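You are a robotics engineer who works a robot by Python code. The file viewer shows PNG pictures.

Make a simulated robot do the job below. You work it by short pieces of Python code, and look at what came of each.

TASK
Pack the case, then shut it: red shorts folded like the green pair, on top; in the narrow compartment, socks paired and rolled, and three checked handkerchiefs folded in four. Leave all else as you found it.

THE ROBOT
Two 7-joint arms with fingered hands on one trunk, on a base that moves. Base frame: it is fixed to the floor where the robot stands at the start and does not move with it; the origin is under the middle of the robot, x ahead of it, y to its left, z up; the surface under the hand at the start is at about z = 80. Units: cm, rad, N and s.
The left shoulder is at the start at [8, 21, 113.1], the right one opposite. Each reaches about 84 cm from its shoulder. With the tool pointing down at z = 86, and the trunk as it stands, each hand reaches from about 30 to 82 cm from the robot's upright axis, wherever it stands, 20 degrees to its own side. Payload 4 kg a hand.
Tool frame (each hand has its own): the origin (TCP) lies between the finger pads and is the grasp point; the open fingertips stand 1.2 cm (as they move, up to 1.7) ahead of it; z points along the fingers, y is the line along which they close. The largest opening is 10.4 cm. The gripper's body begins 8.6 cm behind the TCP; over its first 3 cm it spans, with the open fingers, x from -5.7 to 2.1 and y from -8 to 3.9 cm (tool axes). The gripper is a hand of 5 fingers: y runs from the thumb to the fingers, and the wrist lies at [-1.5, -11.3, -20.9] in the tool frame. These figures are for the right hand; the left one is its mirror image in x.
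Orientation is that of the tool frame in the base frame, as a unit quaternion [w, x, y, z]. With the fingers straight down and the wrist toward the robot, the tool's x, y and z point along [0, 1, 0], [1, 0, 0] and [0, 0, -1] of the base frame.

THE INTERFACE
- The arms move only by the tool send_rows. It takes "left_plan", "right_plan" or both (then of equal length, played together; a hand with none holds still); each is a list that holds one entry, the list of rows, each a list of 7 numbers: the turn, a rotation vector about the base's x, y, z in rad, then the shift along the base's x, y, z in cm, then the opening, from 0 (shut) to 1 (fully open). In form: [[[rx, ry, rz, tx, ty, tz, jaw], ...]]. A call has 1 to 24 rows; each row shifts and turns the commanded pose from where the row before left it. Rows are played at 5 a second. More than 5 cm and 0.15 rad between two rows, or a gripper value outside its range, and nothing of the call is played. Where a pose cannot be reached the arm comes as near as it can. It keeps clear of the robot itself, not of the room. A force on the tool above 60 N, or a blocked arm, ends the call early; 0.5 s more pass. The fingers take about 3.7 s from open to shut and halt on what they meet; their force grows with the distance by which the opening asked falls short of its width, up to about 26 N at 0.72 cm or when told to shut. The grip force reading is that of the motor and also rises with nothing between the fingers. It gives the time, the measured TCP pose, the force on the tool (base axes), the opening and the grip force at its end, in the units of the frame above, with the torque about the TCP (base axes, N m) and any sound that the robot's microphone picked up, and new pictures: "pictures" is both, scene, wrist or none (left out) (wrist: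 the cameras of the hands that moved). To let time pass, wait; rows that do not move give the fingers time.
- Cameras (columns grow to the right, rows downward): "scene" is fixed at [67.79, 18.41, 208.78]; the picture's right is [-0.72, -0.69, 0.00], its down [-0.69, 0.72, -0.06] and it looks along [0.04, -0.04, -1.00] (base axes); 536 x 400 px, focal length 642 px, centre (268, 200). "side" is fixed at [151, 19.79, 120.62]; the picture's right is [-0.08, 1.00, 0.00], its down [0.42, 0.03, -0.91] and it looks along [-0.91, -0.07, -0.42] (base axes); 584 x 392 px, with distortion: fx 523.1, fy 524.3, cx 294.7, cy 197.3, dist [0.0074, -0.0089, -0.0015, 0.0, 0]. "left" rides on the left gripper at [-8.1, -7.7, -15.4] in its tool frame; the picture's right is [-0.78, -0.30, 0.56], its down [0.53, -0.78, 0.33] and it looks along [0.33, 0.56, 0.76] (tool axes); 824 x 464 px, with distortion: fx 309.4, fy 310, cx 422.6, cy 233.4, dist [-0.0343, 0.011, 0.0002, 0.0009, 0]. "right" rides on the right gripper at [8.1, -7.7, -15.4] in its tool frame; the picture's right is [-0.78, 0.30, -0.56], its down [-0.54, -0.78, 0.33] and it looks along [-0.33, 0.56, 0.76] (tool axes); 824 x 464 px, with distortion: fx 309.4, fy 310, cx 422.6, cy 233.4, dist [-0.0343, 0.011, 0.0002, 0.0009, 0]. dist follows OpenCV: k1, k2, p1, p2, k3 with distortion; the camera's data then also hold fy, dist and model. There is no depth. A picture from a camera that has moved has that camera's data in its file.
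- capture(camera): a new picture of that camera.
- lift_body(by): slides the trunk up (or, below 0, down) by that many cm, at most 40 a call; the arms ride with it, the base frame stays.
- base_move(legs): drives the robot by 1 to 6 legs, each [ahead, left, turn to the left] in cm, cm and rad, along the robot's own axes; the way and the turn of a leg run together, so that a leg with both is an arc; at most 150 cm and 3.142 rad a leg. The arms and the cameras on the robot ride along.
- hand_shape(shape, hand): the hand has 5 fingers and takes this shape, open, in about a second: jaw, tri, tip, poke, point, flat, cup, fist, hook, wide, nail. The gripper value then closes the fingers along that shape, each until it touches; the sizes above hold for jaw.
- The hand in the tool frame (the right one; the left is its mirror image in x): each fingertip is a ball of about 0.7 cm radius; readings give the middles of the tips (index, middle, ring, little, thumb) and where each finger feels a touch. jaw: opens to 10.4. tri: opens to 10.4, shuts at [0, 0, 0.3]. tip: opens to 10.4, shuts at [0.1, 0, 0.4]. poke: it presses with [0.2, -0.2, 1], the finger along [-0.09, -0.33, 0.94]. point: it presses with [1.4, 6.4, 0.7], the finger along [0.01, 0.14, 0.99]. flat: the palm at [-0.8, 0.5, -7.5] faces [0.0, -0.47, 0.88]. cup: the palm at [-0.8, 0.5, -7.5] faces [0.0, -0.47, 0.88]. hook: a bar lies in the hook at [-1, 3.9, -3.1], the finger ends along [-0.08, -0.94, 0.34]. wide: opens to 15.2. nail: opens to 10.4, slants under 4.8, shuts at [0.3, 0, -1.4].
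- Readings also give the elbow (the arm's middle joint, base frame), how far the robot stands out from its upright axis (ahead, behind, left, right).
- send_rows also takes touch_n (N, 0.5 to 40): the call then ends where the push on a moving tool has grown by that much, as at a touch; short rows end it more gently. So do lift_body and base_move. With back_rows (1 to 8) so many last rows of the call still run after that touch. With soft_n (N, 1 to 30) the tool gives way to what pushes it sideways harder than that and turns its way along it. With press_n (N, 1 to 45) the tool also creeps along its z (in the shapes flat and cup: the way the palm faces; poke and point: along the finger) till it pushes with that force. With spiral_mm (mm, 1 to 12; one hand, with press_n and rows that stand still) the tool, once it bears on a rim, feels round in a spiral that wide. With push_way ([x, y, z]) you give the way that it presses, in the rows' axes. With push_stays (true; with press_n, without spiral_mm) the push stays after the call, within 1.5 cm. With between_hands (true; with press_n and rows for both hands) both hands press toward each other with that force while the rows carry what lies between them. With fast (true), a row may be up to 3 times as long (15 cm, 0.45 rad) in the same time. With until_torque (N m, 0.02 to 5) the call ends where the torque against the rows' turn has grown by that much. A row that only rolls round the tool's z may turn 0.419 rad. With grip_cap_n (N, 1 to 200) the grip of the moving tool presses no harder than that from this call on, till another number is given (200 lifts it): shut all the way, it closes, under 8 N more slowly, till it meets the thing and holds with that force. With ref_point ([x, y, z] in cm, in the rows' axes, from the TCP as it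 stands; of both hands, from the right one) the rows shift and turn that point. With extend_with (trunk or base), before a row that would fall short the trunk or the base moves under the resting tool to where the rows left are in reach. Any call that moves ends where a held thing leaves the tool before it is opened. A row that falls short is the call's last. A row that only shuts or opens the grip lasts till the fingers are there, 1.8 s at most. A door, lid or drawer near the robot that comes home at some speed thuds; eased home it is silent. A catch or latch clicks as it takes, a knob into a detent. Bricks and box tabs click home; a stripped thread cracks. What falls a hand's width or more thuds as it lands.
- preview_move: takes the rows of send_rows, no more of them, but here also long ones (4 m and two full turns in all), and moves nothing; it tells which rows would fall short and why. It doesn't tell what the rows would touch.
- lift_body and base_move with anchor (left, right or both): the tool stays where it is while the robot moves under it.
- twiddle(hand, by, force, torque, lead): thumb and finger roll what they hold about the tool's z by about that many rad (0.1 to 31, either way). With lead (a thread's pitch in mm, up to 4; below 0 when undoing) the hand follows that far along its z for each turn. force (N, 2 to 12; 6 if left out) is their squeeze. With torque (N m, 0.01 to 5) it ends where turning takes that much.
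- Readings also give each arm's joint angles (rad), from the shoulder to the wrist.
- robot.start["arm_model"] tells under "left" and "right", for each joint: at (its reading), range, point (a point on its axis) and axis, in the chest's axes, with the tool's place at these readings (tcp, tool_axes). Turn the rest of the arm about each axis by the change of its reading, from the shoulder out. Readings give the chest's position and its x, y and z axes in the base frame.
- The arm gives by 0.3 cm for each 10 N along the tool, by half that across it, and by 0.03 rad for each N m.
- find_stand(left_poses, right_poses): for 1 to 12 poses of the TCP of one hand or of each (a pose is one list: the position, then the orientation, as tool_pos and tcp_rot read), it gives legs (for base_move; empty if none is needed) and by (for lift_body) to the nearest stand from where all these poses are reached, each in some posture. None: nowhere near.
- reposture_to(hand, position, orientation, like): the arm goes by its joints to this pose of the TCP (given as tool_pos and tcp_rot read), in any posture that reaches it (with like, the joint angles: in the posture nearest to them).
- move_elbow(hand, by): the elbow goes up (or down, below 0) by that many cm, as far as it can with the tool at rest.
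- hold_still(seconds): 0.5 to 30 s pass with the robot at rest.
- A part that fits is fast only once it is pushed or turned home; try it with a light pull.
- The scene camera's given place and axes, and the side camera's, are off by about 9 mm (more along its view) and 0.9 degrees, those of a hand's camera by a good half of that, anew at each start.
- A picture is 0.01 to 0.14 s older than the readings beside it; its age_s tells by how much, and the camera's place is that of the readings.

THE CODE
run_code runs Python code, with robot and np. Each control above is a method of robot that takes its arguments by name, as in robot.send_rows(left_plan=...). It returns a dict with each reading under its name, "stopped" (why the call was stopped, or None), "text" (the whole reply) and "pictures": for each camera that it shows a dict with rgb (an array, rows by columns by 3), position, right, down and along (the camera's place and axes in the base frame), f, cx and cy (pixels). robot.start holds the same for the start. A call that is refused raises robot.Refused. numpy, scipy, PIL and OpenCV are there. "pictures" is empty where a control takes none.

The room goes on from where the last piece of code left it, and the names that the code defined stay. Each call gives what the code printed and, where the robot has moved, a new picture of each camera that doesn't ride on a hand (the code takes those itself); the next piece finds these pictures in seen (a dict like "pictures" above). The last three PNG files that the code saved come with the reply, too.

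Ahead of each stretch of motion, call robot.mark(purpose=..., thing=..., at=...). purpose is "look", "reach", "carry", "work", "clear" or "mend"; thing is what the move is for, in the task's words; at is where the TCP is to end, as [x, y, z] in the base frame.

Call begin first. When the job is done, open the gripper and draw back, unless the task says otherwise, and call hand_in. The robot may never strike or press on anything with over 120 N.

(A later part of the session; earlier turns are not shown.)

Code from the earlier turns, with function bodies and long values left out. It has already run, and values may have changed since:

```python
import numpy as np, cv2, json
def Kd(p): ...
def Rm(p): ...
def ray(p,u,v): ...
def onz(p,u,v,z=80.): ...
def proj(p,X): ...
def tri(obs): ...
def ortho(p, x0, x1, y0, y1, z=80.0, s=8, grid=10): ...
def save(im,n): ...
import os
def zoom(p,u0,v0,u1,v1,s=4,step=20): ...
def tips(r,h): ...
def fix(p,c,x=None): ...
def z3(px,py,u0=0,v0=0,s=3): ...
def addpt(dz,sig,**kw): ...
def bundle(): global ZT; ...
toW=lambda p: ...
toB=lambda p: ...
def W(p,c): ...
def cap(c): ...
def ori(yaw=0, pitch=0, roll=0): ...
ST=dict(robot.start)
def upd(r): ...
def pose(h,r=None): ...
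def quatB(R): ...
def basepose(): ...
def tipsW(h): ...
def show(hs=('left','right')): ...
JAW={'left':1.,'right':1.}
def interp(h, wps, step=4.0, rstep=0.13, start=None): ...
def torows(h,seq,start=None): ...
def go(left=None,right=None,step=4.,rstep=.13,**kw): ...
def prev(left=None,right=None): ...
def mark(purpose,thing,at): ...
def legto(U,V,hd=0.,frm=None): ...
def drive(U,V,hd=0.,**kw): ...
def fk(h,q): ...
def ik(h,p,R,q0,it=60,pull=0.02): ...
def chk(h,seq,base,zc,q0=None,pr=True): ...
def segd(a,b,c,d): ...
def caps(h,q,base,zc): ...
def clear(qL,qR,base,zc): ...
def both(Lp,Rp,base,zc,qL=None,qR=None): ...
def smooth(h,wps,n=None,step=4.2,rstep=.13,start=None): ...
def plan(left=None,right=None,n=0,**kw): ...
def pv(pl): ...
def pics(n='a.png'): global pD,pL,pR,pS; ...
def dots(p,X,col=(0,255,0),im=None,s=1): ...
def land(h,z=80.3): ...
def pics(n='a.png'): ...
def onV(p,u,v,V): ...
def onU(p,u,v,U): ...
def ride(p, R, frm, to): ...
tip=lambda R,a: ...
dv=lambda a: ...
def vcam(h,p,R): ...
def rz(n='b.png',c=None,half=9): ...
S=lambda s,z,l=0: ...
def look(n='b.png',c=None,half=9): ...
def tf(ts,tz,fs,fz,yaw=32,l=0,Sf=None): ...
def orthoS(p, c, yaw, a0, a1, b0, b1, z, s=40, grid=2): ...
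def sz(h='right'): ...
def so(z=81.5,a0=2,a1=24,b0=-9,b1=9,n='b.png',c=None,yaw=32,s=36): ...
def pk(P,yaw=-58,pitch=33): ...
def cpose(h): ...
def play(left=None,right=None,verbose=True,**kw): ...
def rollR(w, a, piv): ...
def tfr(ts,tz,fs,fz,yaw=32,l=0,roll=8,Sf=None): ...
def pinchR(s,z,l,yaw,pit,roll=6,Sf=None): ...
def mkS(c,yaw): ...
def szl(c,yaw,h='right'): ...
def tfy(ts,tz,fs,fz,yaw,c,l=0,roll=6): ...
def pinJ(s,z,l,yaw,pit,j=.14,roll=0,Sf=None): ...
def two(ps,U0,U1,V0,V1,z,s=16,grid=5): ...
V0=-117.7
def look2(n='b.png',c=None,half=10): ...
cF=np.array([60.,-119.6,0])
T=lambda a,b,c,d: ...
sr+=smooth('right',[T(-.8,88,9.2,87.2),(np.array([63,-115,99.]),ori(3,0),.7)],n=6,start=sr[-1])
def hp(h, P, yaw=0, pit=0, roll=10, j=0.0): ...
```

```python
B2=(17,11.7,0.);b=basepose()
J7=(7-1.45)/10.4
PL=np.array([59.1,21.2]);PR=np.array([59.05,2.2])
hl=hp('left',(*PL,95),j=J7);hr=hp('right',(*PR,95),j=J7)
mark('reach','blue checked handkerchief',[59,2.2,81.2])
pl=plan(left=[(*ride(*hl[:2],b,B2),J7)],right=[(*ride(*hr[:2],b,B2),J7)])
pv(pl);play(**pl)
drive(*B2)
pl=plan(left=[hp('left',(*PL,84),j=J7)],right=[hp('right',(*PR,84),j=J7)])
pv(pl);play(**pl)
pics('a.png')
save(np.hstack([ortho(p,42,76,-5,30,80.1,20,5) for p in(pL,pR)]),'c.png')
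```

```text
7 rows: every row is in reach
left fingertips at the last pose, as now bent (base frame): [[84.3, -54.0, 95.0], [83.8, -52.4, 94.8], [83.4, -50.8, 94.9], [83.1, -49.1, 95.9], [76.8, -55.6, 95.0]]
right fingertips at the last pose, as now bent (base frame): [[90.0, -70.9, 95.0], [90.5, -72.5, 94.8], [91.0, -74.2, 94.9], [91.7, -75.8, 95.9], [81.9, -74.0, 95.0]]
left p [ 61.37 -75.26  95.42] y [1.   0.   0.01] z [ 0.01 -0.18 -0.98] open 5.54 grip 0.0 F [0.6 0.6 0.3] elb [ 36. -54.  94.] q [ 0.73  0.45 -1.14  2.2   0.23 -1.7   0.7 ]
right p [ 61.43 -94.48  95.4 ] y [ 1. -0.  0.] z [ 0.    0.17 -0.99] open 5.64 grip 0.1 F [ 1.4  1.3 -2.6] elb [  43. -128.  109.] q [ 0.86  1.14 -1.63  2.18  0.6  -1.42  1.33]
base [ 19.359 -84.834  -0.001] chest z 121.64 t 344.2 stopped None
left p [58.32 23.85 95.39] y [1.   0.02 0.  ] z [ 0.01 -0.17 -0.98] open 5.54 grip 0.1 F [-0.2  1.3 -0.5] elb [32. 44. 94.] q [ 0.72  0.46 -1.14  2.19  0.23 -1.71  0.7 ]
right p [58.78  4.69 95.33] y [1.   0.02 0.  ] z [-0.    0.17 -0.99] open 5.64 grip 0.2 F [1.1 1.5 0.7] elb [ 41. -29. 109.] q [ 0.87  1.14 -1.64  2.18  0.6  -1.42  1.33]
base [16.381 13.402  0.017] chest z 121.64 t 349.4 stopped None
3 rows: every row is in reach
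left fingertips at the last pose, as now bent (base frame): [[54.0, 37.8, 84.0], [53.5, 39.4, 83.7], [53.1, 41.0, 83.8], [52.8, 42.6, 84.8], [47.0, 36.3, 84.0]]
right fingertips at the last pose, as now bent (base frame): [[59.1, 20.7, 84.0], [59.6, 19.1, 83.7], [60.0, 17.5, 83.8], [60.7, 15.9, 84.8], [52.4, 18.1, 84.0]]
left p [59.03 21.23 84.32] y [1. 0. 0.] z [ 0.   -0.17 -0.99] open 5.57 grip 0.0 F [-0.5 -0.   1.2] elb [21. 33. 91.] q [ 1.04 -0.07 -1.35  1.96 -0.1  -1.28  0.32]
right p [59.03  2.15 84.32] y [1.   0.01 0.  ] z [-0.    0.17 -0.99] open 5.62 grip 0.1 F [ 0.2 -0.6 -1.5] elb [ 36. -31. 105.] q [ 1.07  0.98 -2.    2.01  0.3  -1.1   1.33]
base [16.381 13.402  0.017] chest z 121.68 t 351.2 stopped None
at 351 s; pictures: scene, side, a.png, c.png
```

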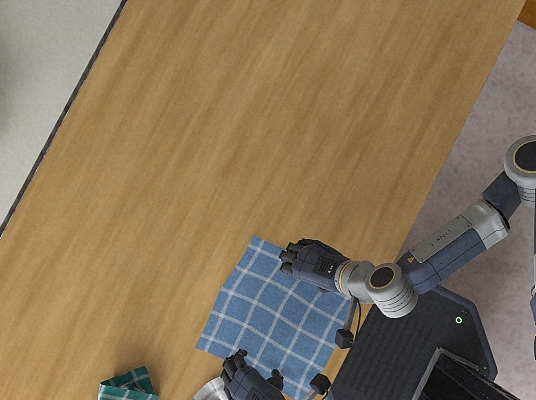

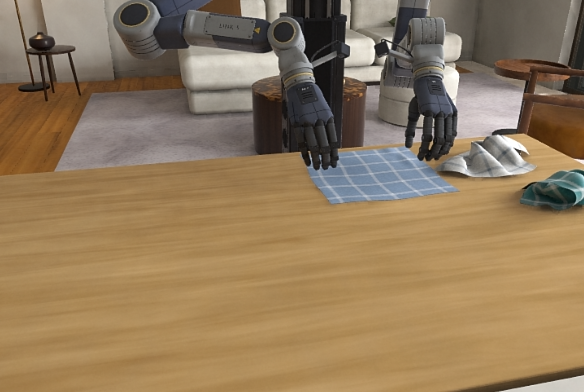

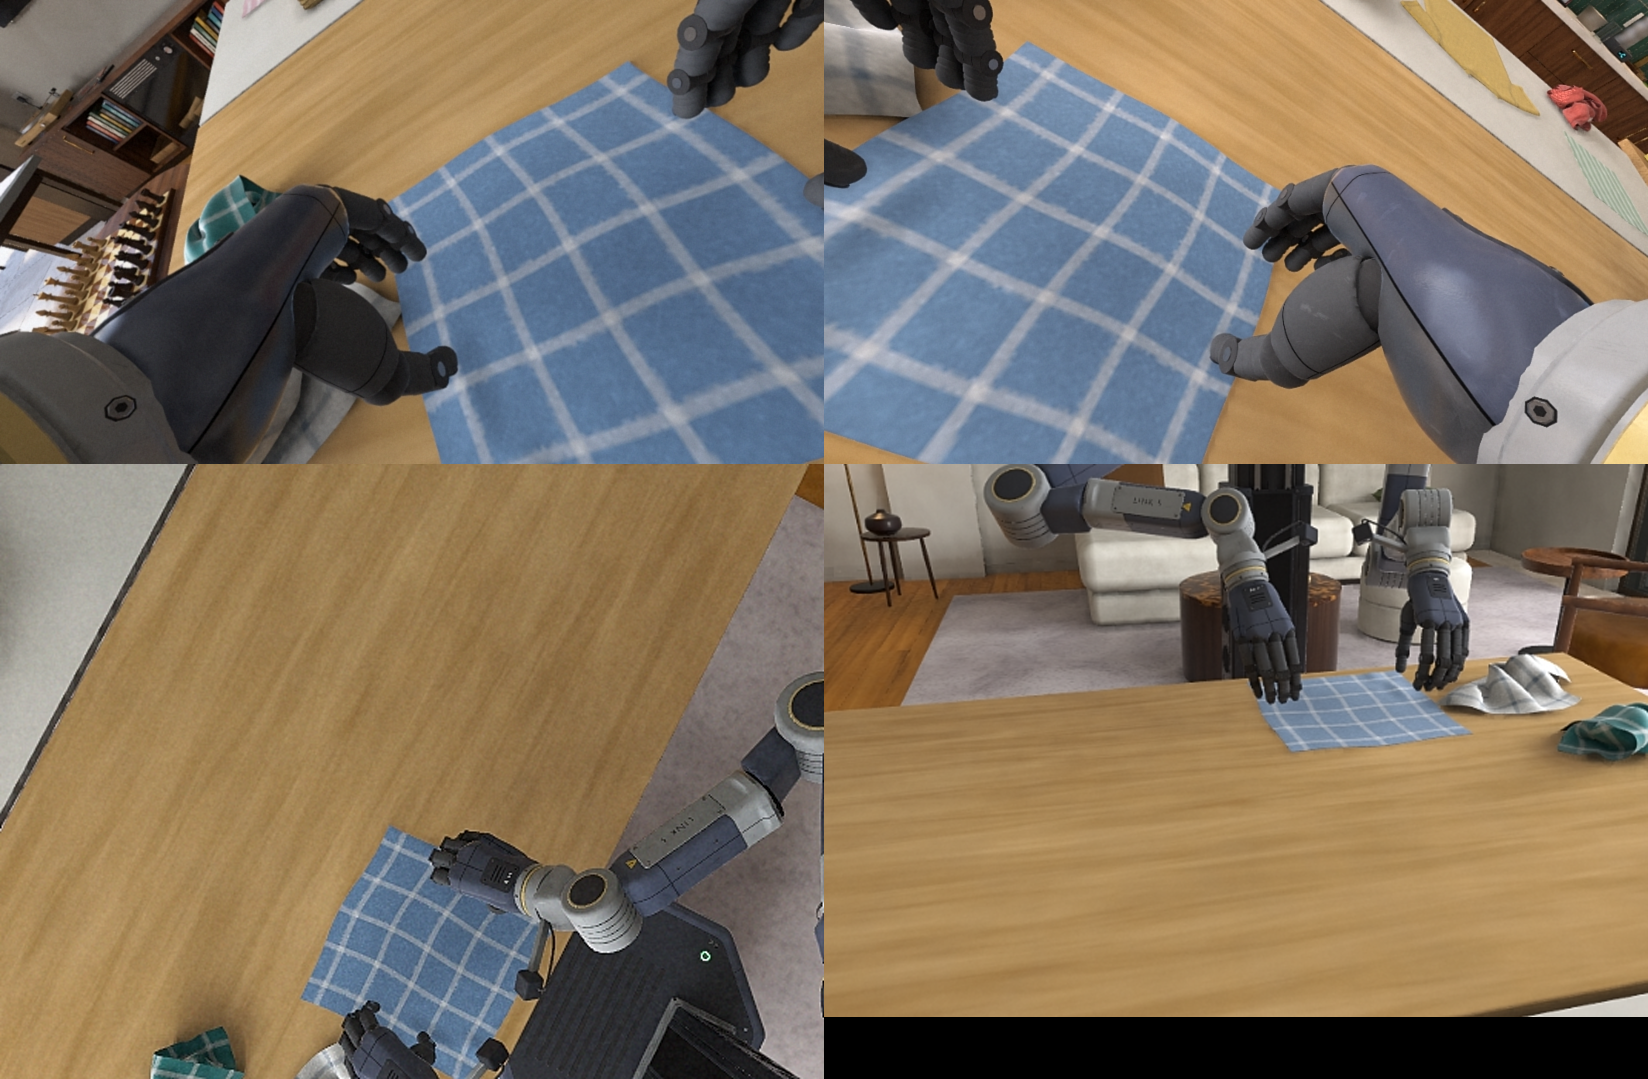

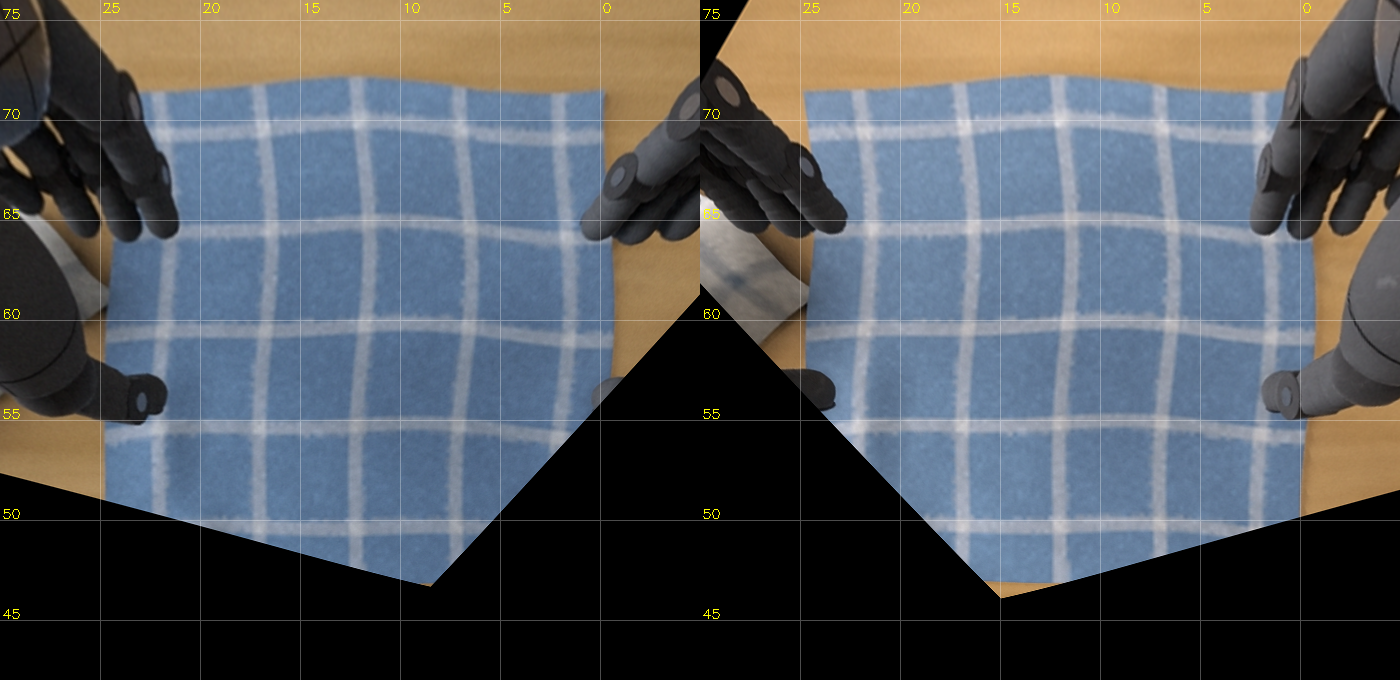

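```python
play(left=interp('left',[(*hp('left',(*PL,81.0),j=J7),3)]),right=interp('right',[(*hp('right',(*PR,81.0),j=J7),3)]),verbose=False)
def still(h,js): 
    p,R=cpose(h);return [(p,R,j) for j in js]
js=[J7]*3+list(np.linspace(J7,0,11)[1:])+[0,0]
play(left=still('left',js),right=still('right',js),press_n=4)
for h in('left','right'):print(tipsW(h).round(1).tolist())
pics('a.png')
```

```text
STOPPED stopped in row 9 (left hand): the held thing left the tool; the commanded pose is now the measured one
| left_mean force: [0.72, 0.18, 4.09] | right_mean force: [3.0, -0.35, 3.0] | stopped in row 9 (left hand): the held thing left the tool; the commanded pose is now the measured one
left p [58.96 21.32 81.41] y [ 1. -0. -0.] z [-0.   -0.18 -0.98] open 2.45 grip 8.2 F [0.3 0.5 1.3] elb [19. 29. 92.] q [ 1.03 -0.21 -1.22  1.9  -0.12 -1.16  0.16]
right p [59.03  2.16 81.36] y [ 1.   -0.    0.01] z [ 0.01  0.17 -0.99] open 2.18 grip 8.3 F [ 1.2 -0.2  1.4] elb [ 35. -30. 104.] q [ 1.1   0.93 -2.07  1.94  0.21 -1.04  1.35]
base [16.381 13.402  0.017] chest z 121.62 t 355.1 stopped stopped in row 9 (left hand): the held thing left the tool; the commanded pose is now the measured one
[[60.8, 20.7, 81.2], [61.0, 22.3, 80.9], [60.6, 23.9, 80.9], [60.8, 25.8, 81.8], [57.4, 21.2, 81.2]]
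[[60.5, 2.9, 81.0], [61.0, 1.1, 80.9], [60.6, -0.5, 80.9], [60.7, -2.3, 81.9], [57.7, 2.3, 81.2]]
at 356 s; pictures: scene, side, a.png
```

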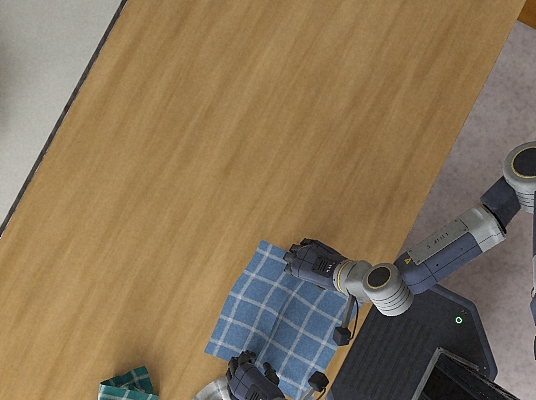

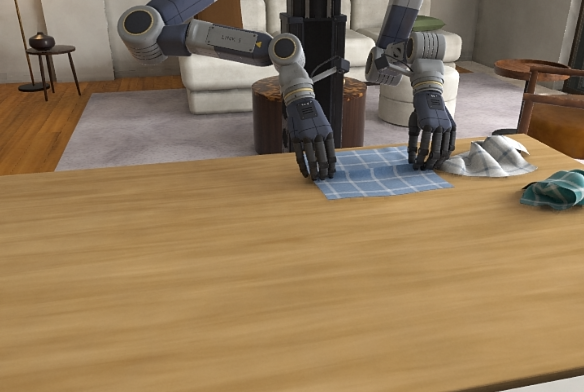

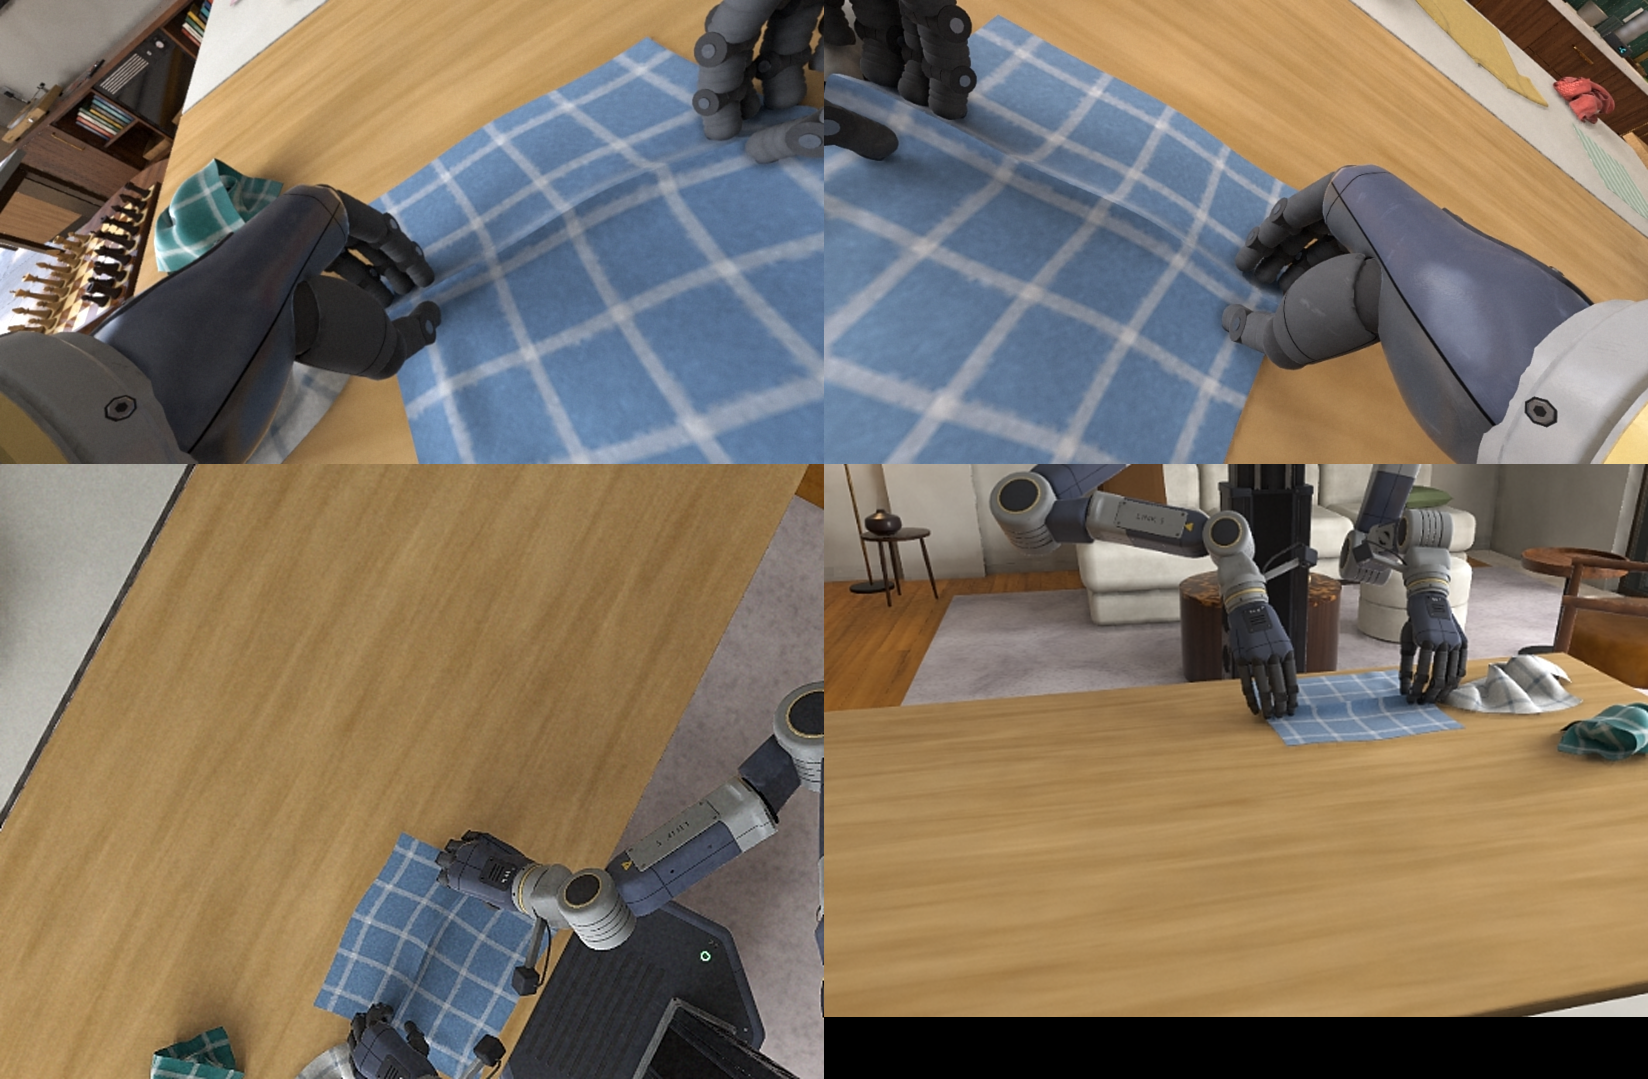

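```python
save(np.hstack([ortho(p,42,76,-5,30,80.1,17,5) for p in(pL,pR,pS)]),'c.png')
print(ST['left_fingertips'],ST['right_fingertips'])
ims=[]
for p,h in((pL,'left'),(pR,'right'),(pL,'right'),(pR,'left')):
    c=pose(h)[0];u,v=proj(p,c)[0];d_=np.linalg.norm(p['position']-c);w=int(6*p['f']/d_)
    M=np.array([[400/w,0,400-u*400/w],[0,400/w,300-v*400/w]]);ims.append(cv2.warpAffine(p['rgb'],M,(800,600),flags=cv2.INTER_CUBIC))
save(np.vstack([np.hstack(ims[:2]),np.hstack(ims[2:])]),'b.png')
```

```text
[[-0.61, 1.8, 0.28], [1.02, 1.99, 0.32], [2.63, 1.64, 0.01], [4.39, 1.87, -1.15], [-0.05, -1.58, 0.25]] [[0.63, 1.47, 0.45], [-1.09, 1.95, 0.3], [-2.65, 1.52, -0.02], [-4.3, 1.69, -1.28], [0.14, -1.32, 0.19]]
at 356 s; pictures: c.png, b.png
```

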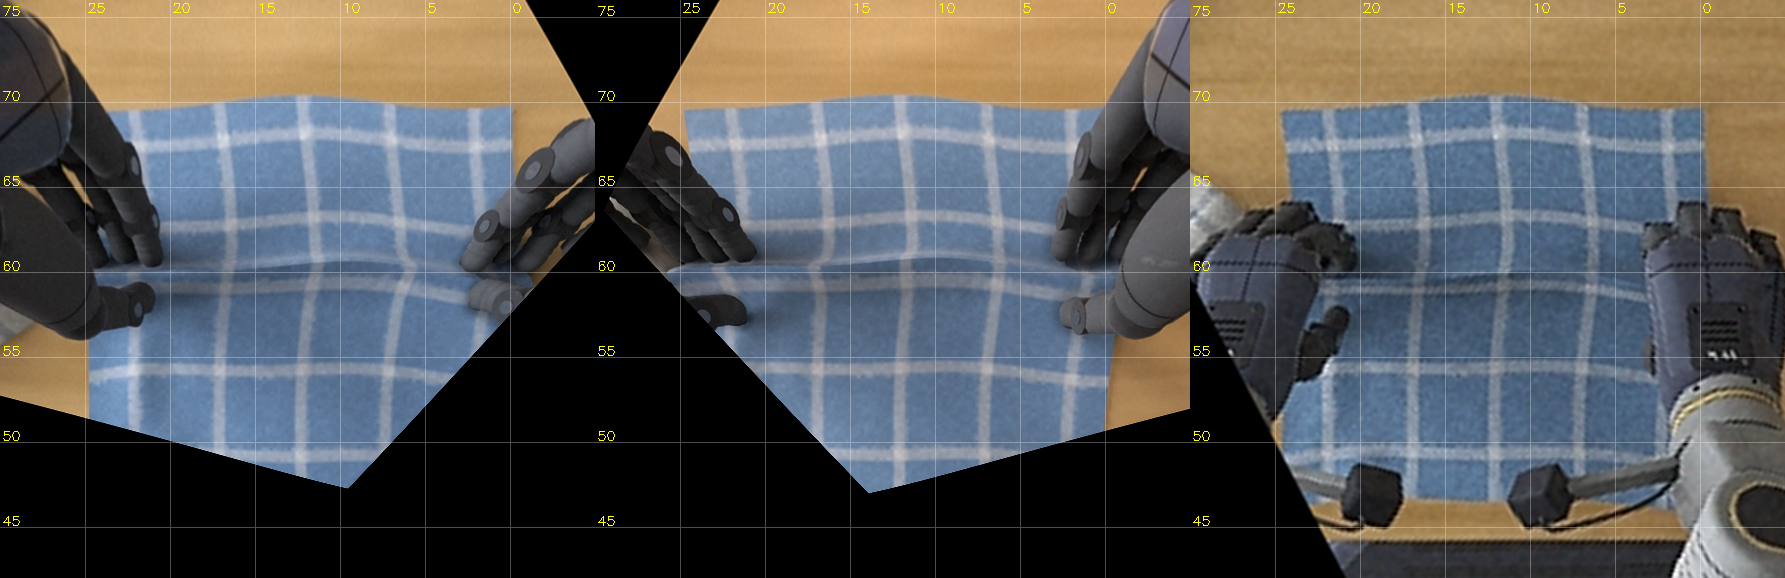

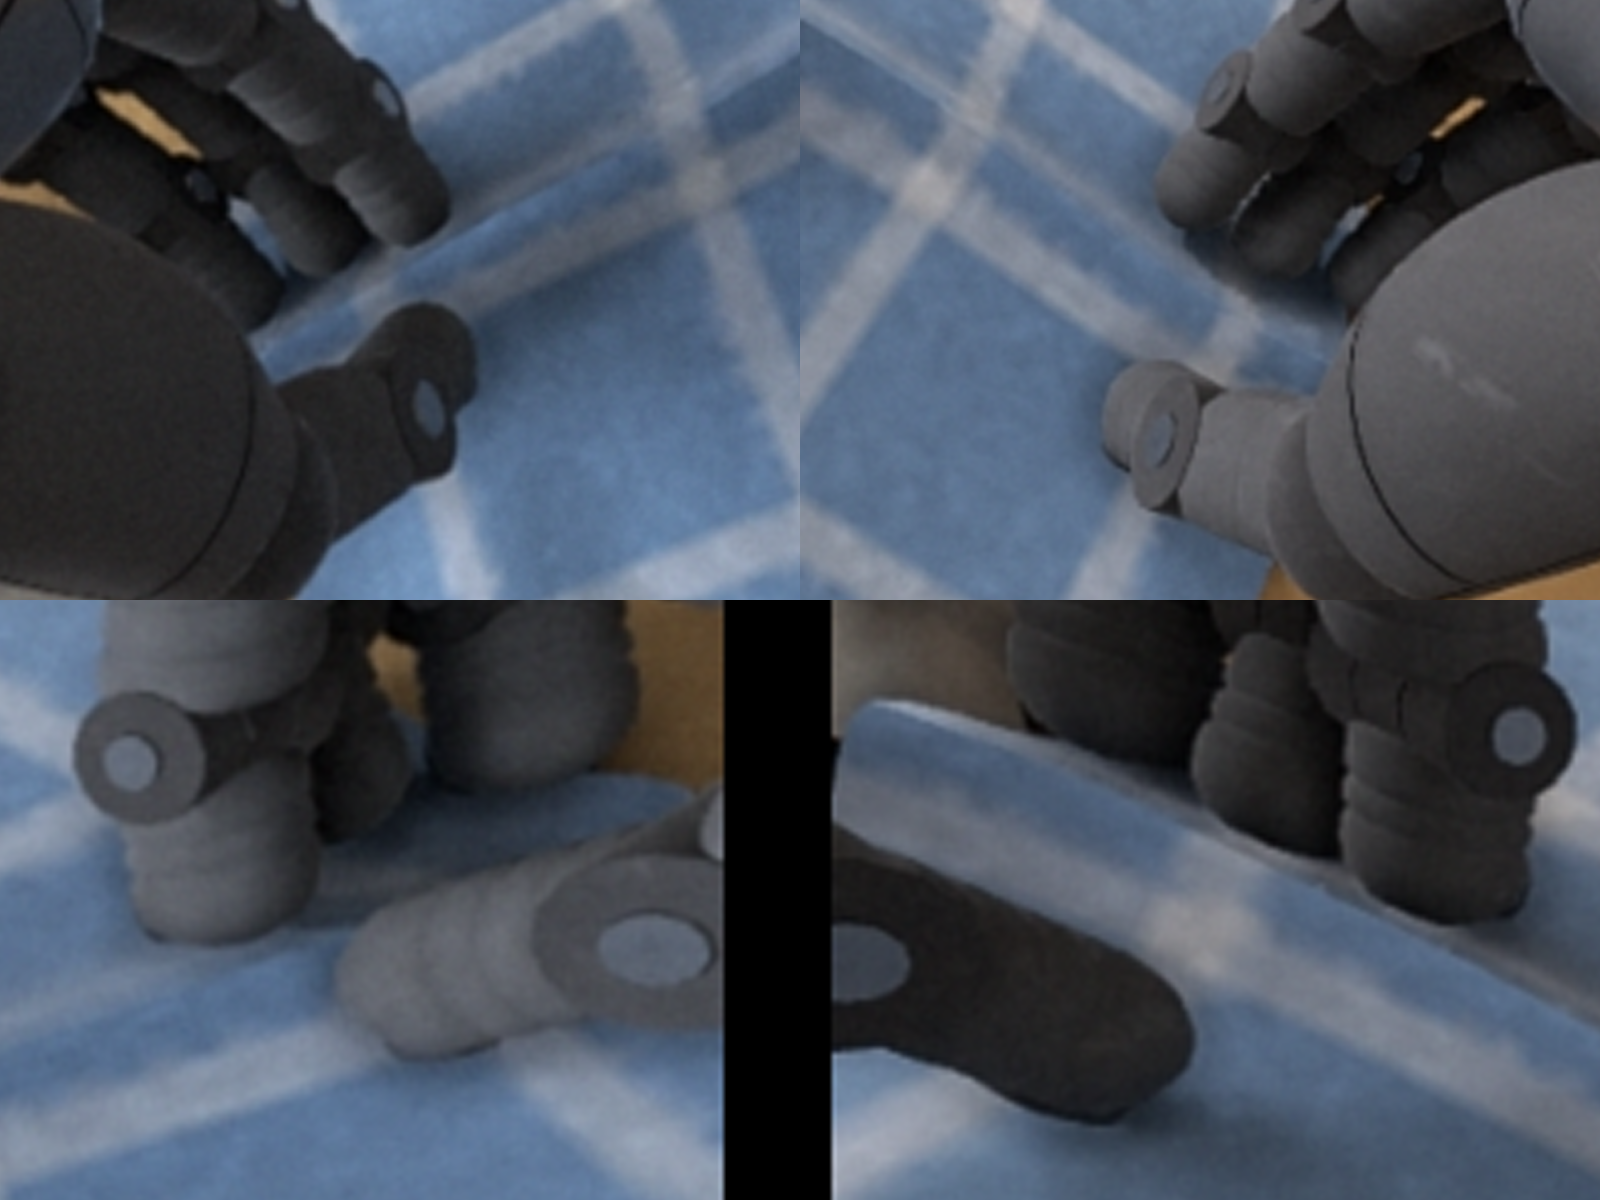

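```python
def tp(h,c,yaw,ts,tz,fs,fz,roll=10):
    Sf=mkS(c,yaw);k=1.1*np.sin(np.radians(roll))
    return rollR(tf(ts,tz,fs,fz+k,yaw,0,Sf),roll if h=='right' else -roll,Sf((ts+fs)/2,(tz+fz+k)/2,0))
VV={'left':21.25,'right':2.2}
def two_(wps,yaw=0,cs=None,roll=10):
    return {h:interp(h,[(*tp(h,(0,VV[h]) if cs is None else cs[h],yaw,*w[:4],roll),w[4]) for w in wps],start=(*cpose(h),JAW[h])) for h in('left','right')}
JAW['left']=JAW['right']=.2
play(**two_([(57,81.7,60.8,80.95,1),(55.1,81.6,60.8,80.95,2),(55.1,80.75,60.8,80.85,2)]))
for h in('left','right'):print(tipsW(h).round(1).tolist())
play(**two_([(55.1,80.75,60.8,80.85,2),(58.45,80.75,59.9,80.9,10),(58.45,80.75,59.9,80.9,3)]),press_n=6)
for h in('left','right'):print(tipsW(h).round(1).tolist())
def hz(n='b.png',half=6):
    ims=[]
    for p,h in((pL,'left'),(pR,'right'),(pR,'left'),(pL,'right')):
        c=pose(h)[0];u,v=proj(p,c)[0];d_=np.linalg.norm(p['position']-c);w=int(half*p['f']/d_)
        M=np.array([[400/w,0,400-u*400/w],[0,400/w,280-v*400/w]]);ims.append(cv2.warpAffine(p['rgb'],M,(800,560),flags=cv2.INTER_CUBIC))
    save(np.vstack([np.hstack(ims[:2]),np.hstack(ims[2:])]),n)
pics('z.png');os.remove('z.png');hz()
save(np.hstack([ortho(p,42,76,-5,30,80.1,17,5) for p in(pL,pR,pS)]),'c.png')
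```

```text
left p [57.83 21.44 81.42] y [1.   0.01 0.07] z [ 0.07 -0.17 -0.98] open 4.3 grip 0.1 F [1.1 1.3 6.5] elb [23. 46. 93.] q [ 1.49  0.35 -2.13  1.95 -0.07 -1.1   0.83]
right p [57.88  2.15 81.44] y [ 1.   -0.02  0.07] z [ 0.07  0.17 -0.98] open 4.34 grip 0.0 F [-1.4 -1.9  9.3] elb [ 33. -30. 103.] q [ 1.18  0.88 -2.16  1.99  0.05 -1.04  1.4 ]
base [16.381 13.402  0.017] chest z 121.65 t 357.4 stopped None
[[60.6, 20.8, 81.3], [60.7, 22.5, 81.1], [60.7, 24.2, 81.2], [60.8, 25.9, 82.1], [55.0, 21.5, 80.9]]
[[60.8, 2.8, 81.3], [60.9, 1.2, 81.1], [60.8, -0.6, 81.2], [60.8, -2.4, 82.1], [55.0, 2.1, 80.9]]
| left_mean force: [-1.86, 0.42, 6.34] | right_mean force: [-0.47, -0.81, 5.06]
left p [59.08 21.28 81.15] y [0.95 0.05 0.3 ] z [ 0.31 -0.17 -0.94] open 1.27 grip 8.2 F [-1.8  1.1  7. ] elb [22. 49. 95.] q [ 1.59  0.44 -2.4   1.91 -0.47 -0.9   1.21]
right p [59.23  2.3  81.11] y [ 0.95 -0.05  0.3 ] z [ 0.3   0.16 -0.94] open 1.39 grip 8.0 F [-0.5 -0.9  6.6] elb [ 29. -29. 100.] q [ 1.32  0.77 -2.34  1.95 -0.44 -0.98  1.59]
base [16.381 13.402  0.017] chest z 121.63 t 360.9 stopped None
[[60.3, 20.7, 81.3], [60.4, 22.4, 81.1], [59.8, 23.9, 81.0], [59.8, 25.8, 81.8], [58.5, 21.0, 81.1]]
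[[60.2, 2.8, 81.2], [60.6, 1.2, 81.1], [60.1, -0.4, 81.0], [59.8, -2.2, 81.9], [58.7, 2.5, 81.0]]
at 361 s; pictures: scene, side, b.png, c.png
```

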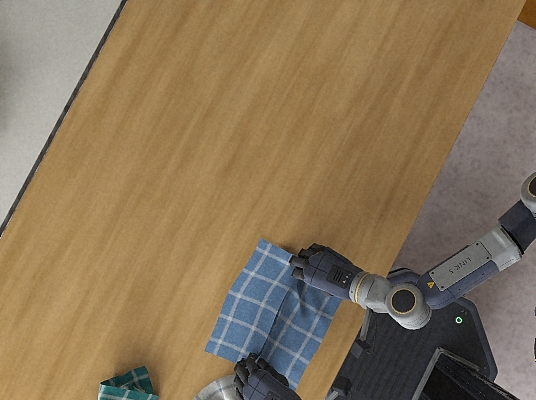

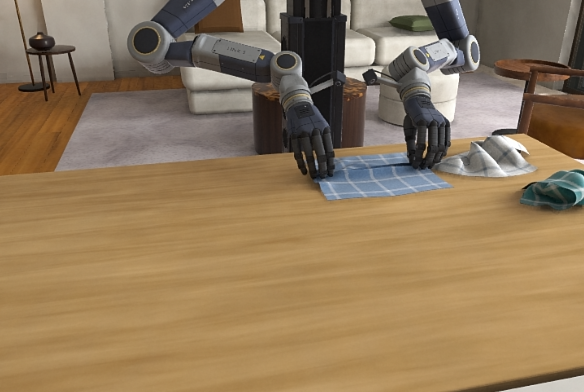

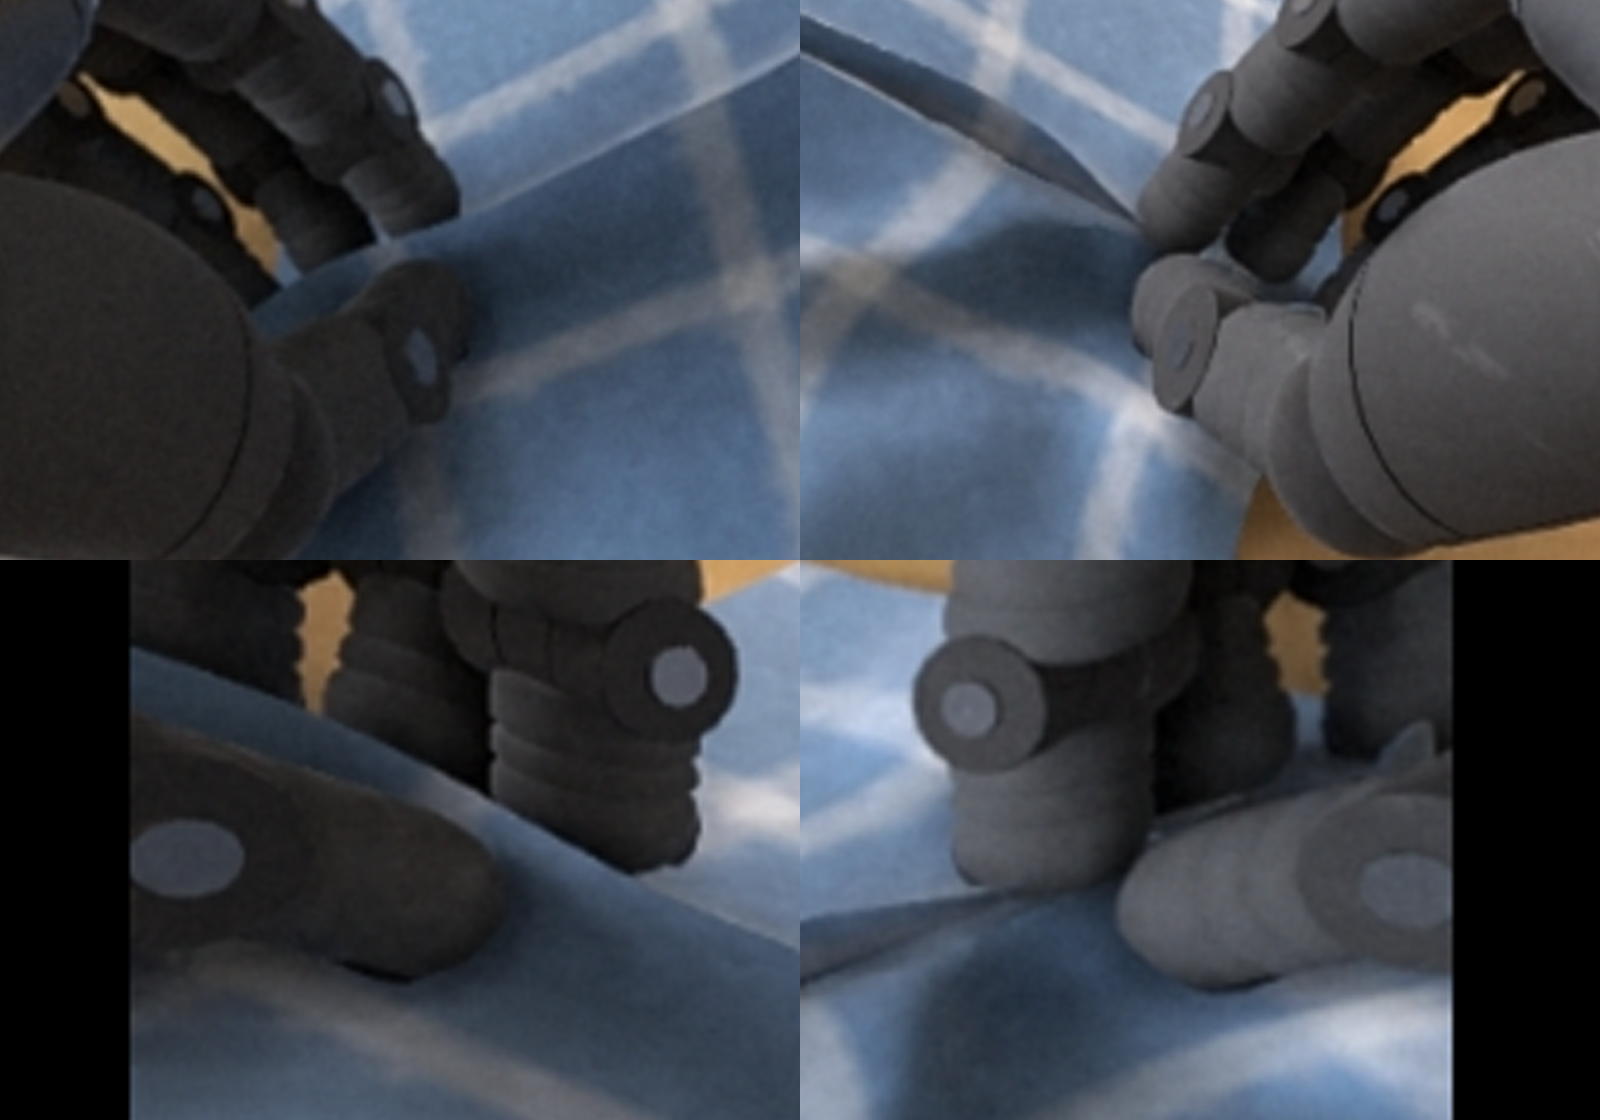

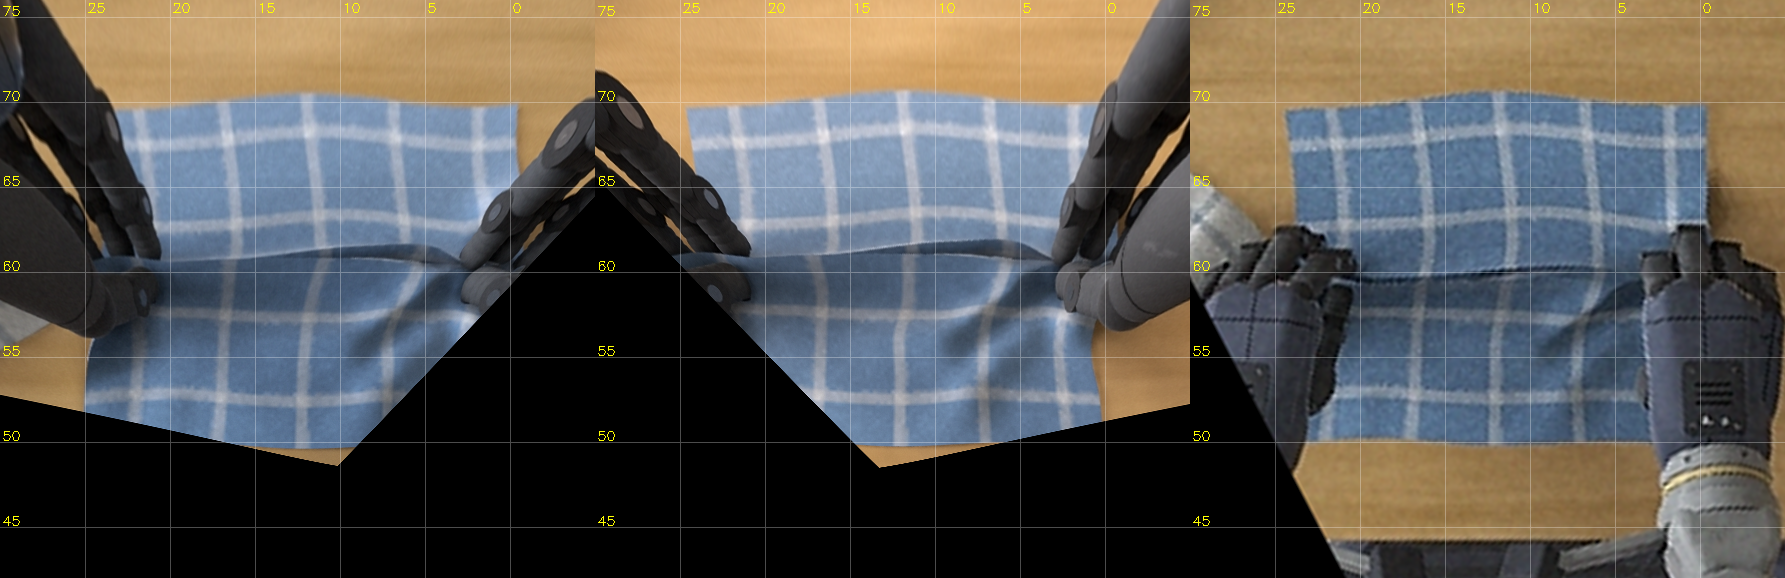

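```python
def crop(p,c,half,size=(900,650),g=.8):
    c=np.array(c,float);u,v=proj(p,c)[0];d_=np.linalg.norm(p['position']-c);w=half*p['f']/d_;k=size[0]/2/w
    M=np.array([[k,0,size[0]/2-u*k],[0,k,size[1]/2-v*k]]);im=cv2.warpAffine(p['rgb'],M,size,flags=cv2.INTER_CUBIC)
    return (255*(im/255.)**g).astype(np.uint8)
save(np.vstack([np.hstack([crop(pL,(60,5,81),7),crop(pR,(60,4,81),6)]),np.hstack([crop(pD,(60,4,81),9),crop(pD,(60,19,81),9)])]),'b.png')
```

```text
at 361 s; pictures: b.png
```

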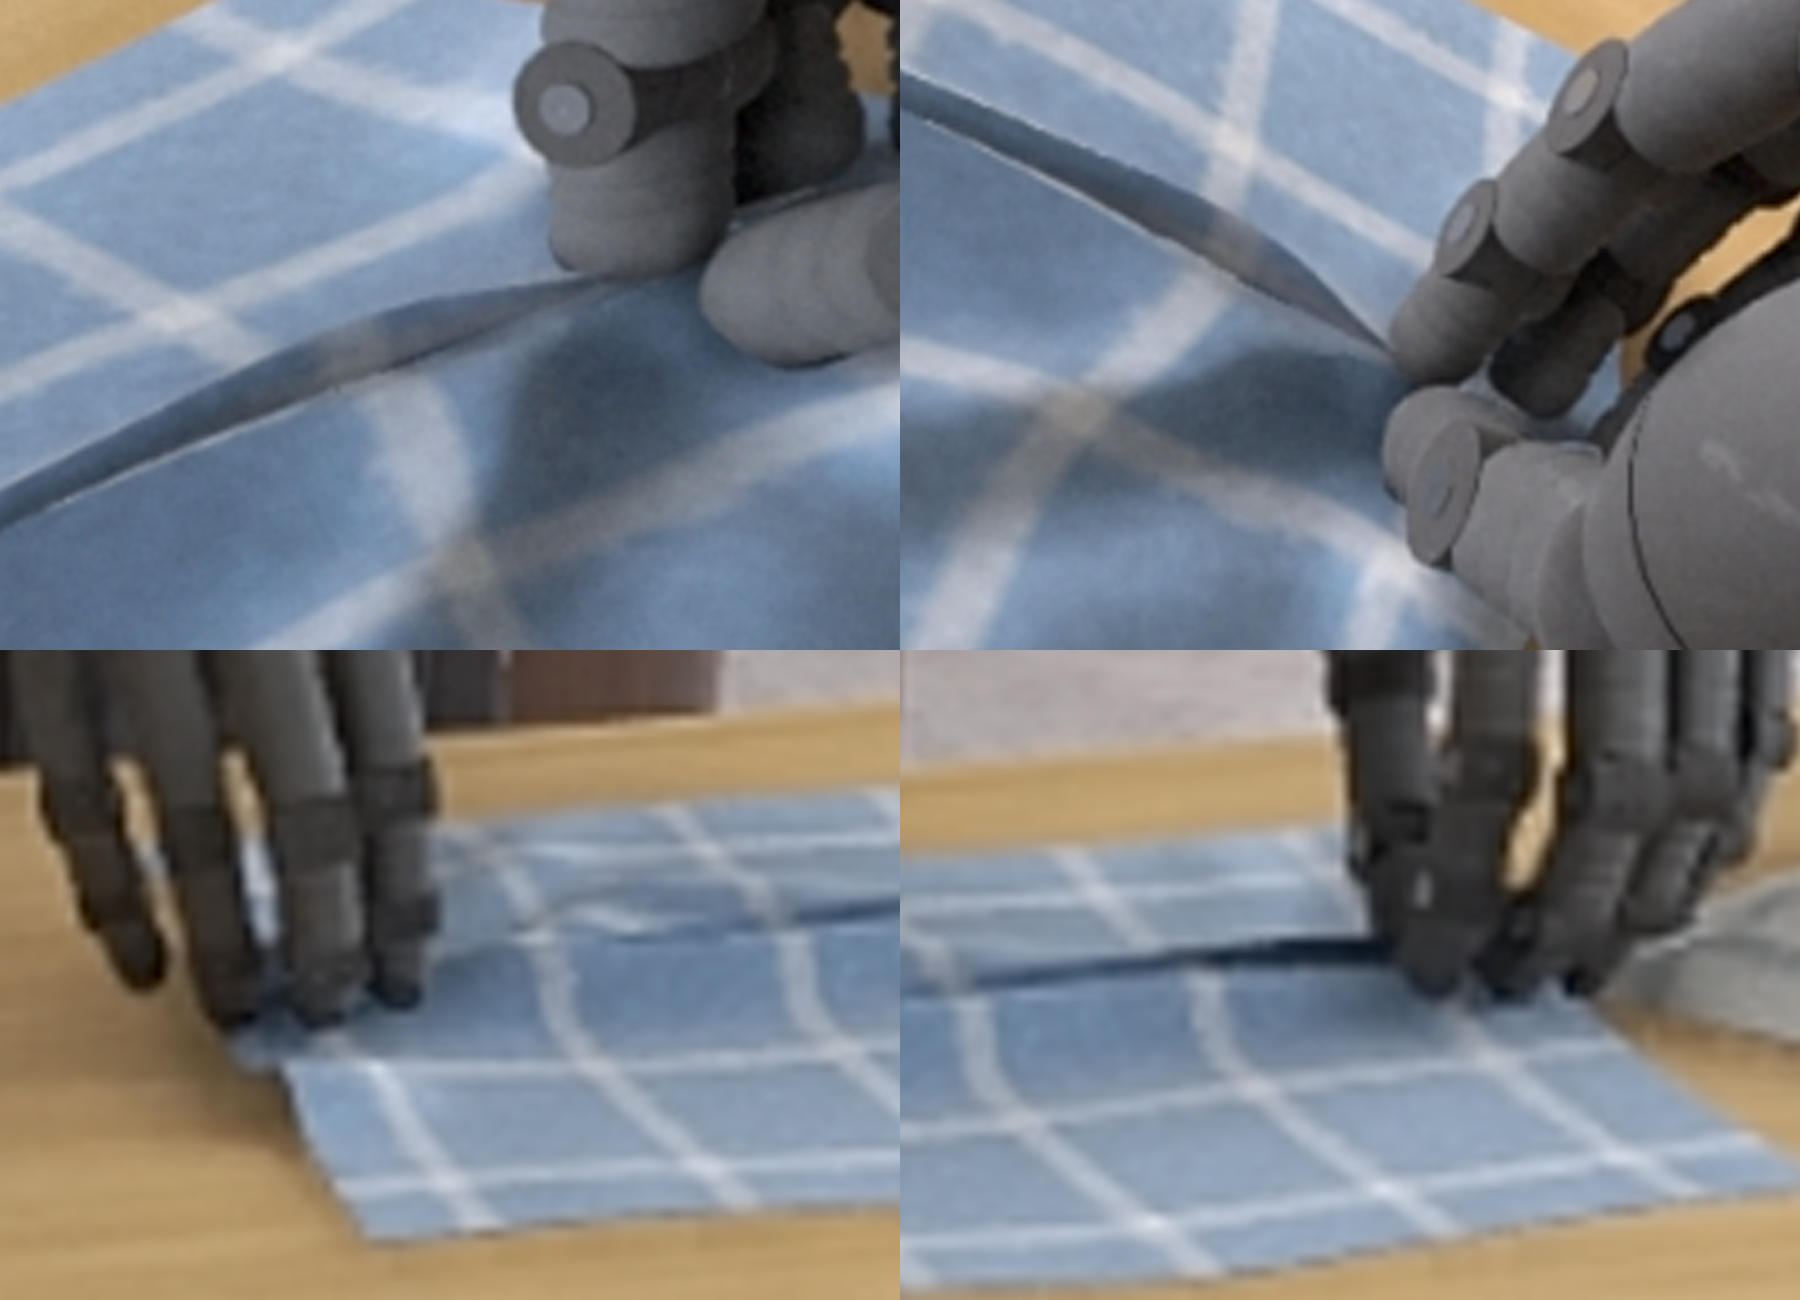

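```python
mark('mend','blue checked handkerchief',[59.5,2.2,81.2])
sr=interp('right',[(*tp('right',(0,2.2),0,58.4,82.0,60.6,82.8),2),(*tp('right',(0,2.2),0,56.3,83.2,63.2,83.6),3)],start=(*cpose('right'),.1))
sl=interp('left',[(*hp('left',(59.4,21.25,81.6),0,12),2),(*hp('left',(59.5,21.25,83.2),0,4),3)],start=(*cpose('left'),0))
play(left=sl,right=sr,grip_cap_n=14);print(ST['left_fingertips'])
pics('z.png');os.remove('z.png')
save(np.vstack([np.hstack([crop(pL,(60,7,81),9),crop(pR,(60,6,81),8)]),np.hstack([crop(pD,(60,11,81),17),crop(pR,(60,19,82),8)])]),'b.png')
```

```text
left p [59.57 21.28 83.61] y [1.   0.02 0.06] z [ 0.07 -0.17 -0.98] open 0.96 grip 13.9 F [0.4 1.2 1.1] elb [25. 44. 93.] q [ 1.29  0.3  -1.87  1.95 -0.03 -1.19  0.75]
right p [59.73  2.04 83.75] y [ 1.   -0.02  0.1 ] z [ 0.1   0.17 -0.98] open 5.35 grip 0.2 F [ 0.9  1.2 -1.2] elb [ 33. -30. 103.] q [ 1.16  0.88 -2.06  2.01  0.09 -1.07  1.33]
base [16.381 13.402  0.017] chest z 121.65 t 363.4 stopped None
[[-0.56, 1.05, 0.3], [1.14, 0.97, 0.18], [2.73, 0.72, 0.07], [4.29, 0.96, -1.15], [-0.1, -0.23, 0.03]]
at 363 s; pictures: scene, side, b.png
```

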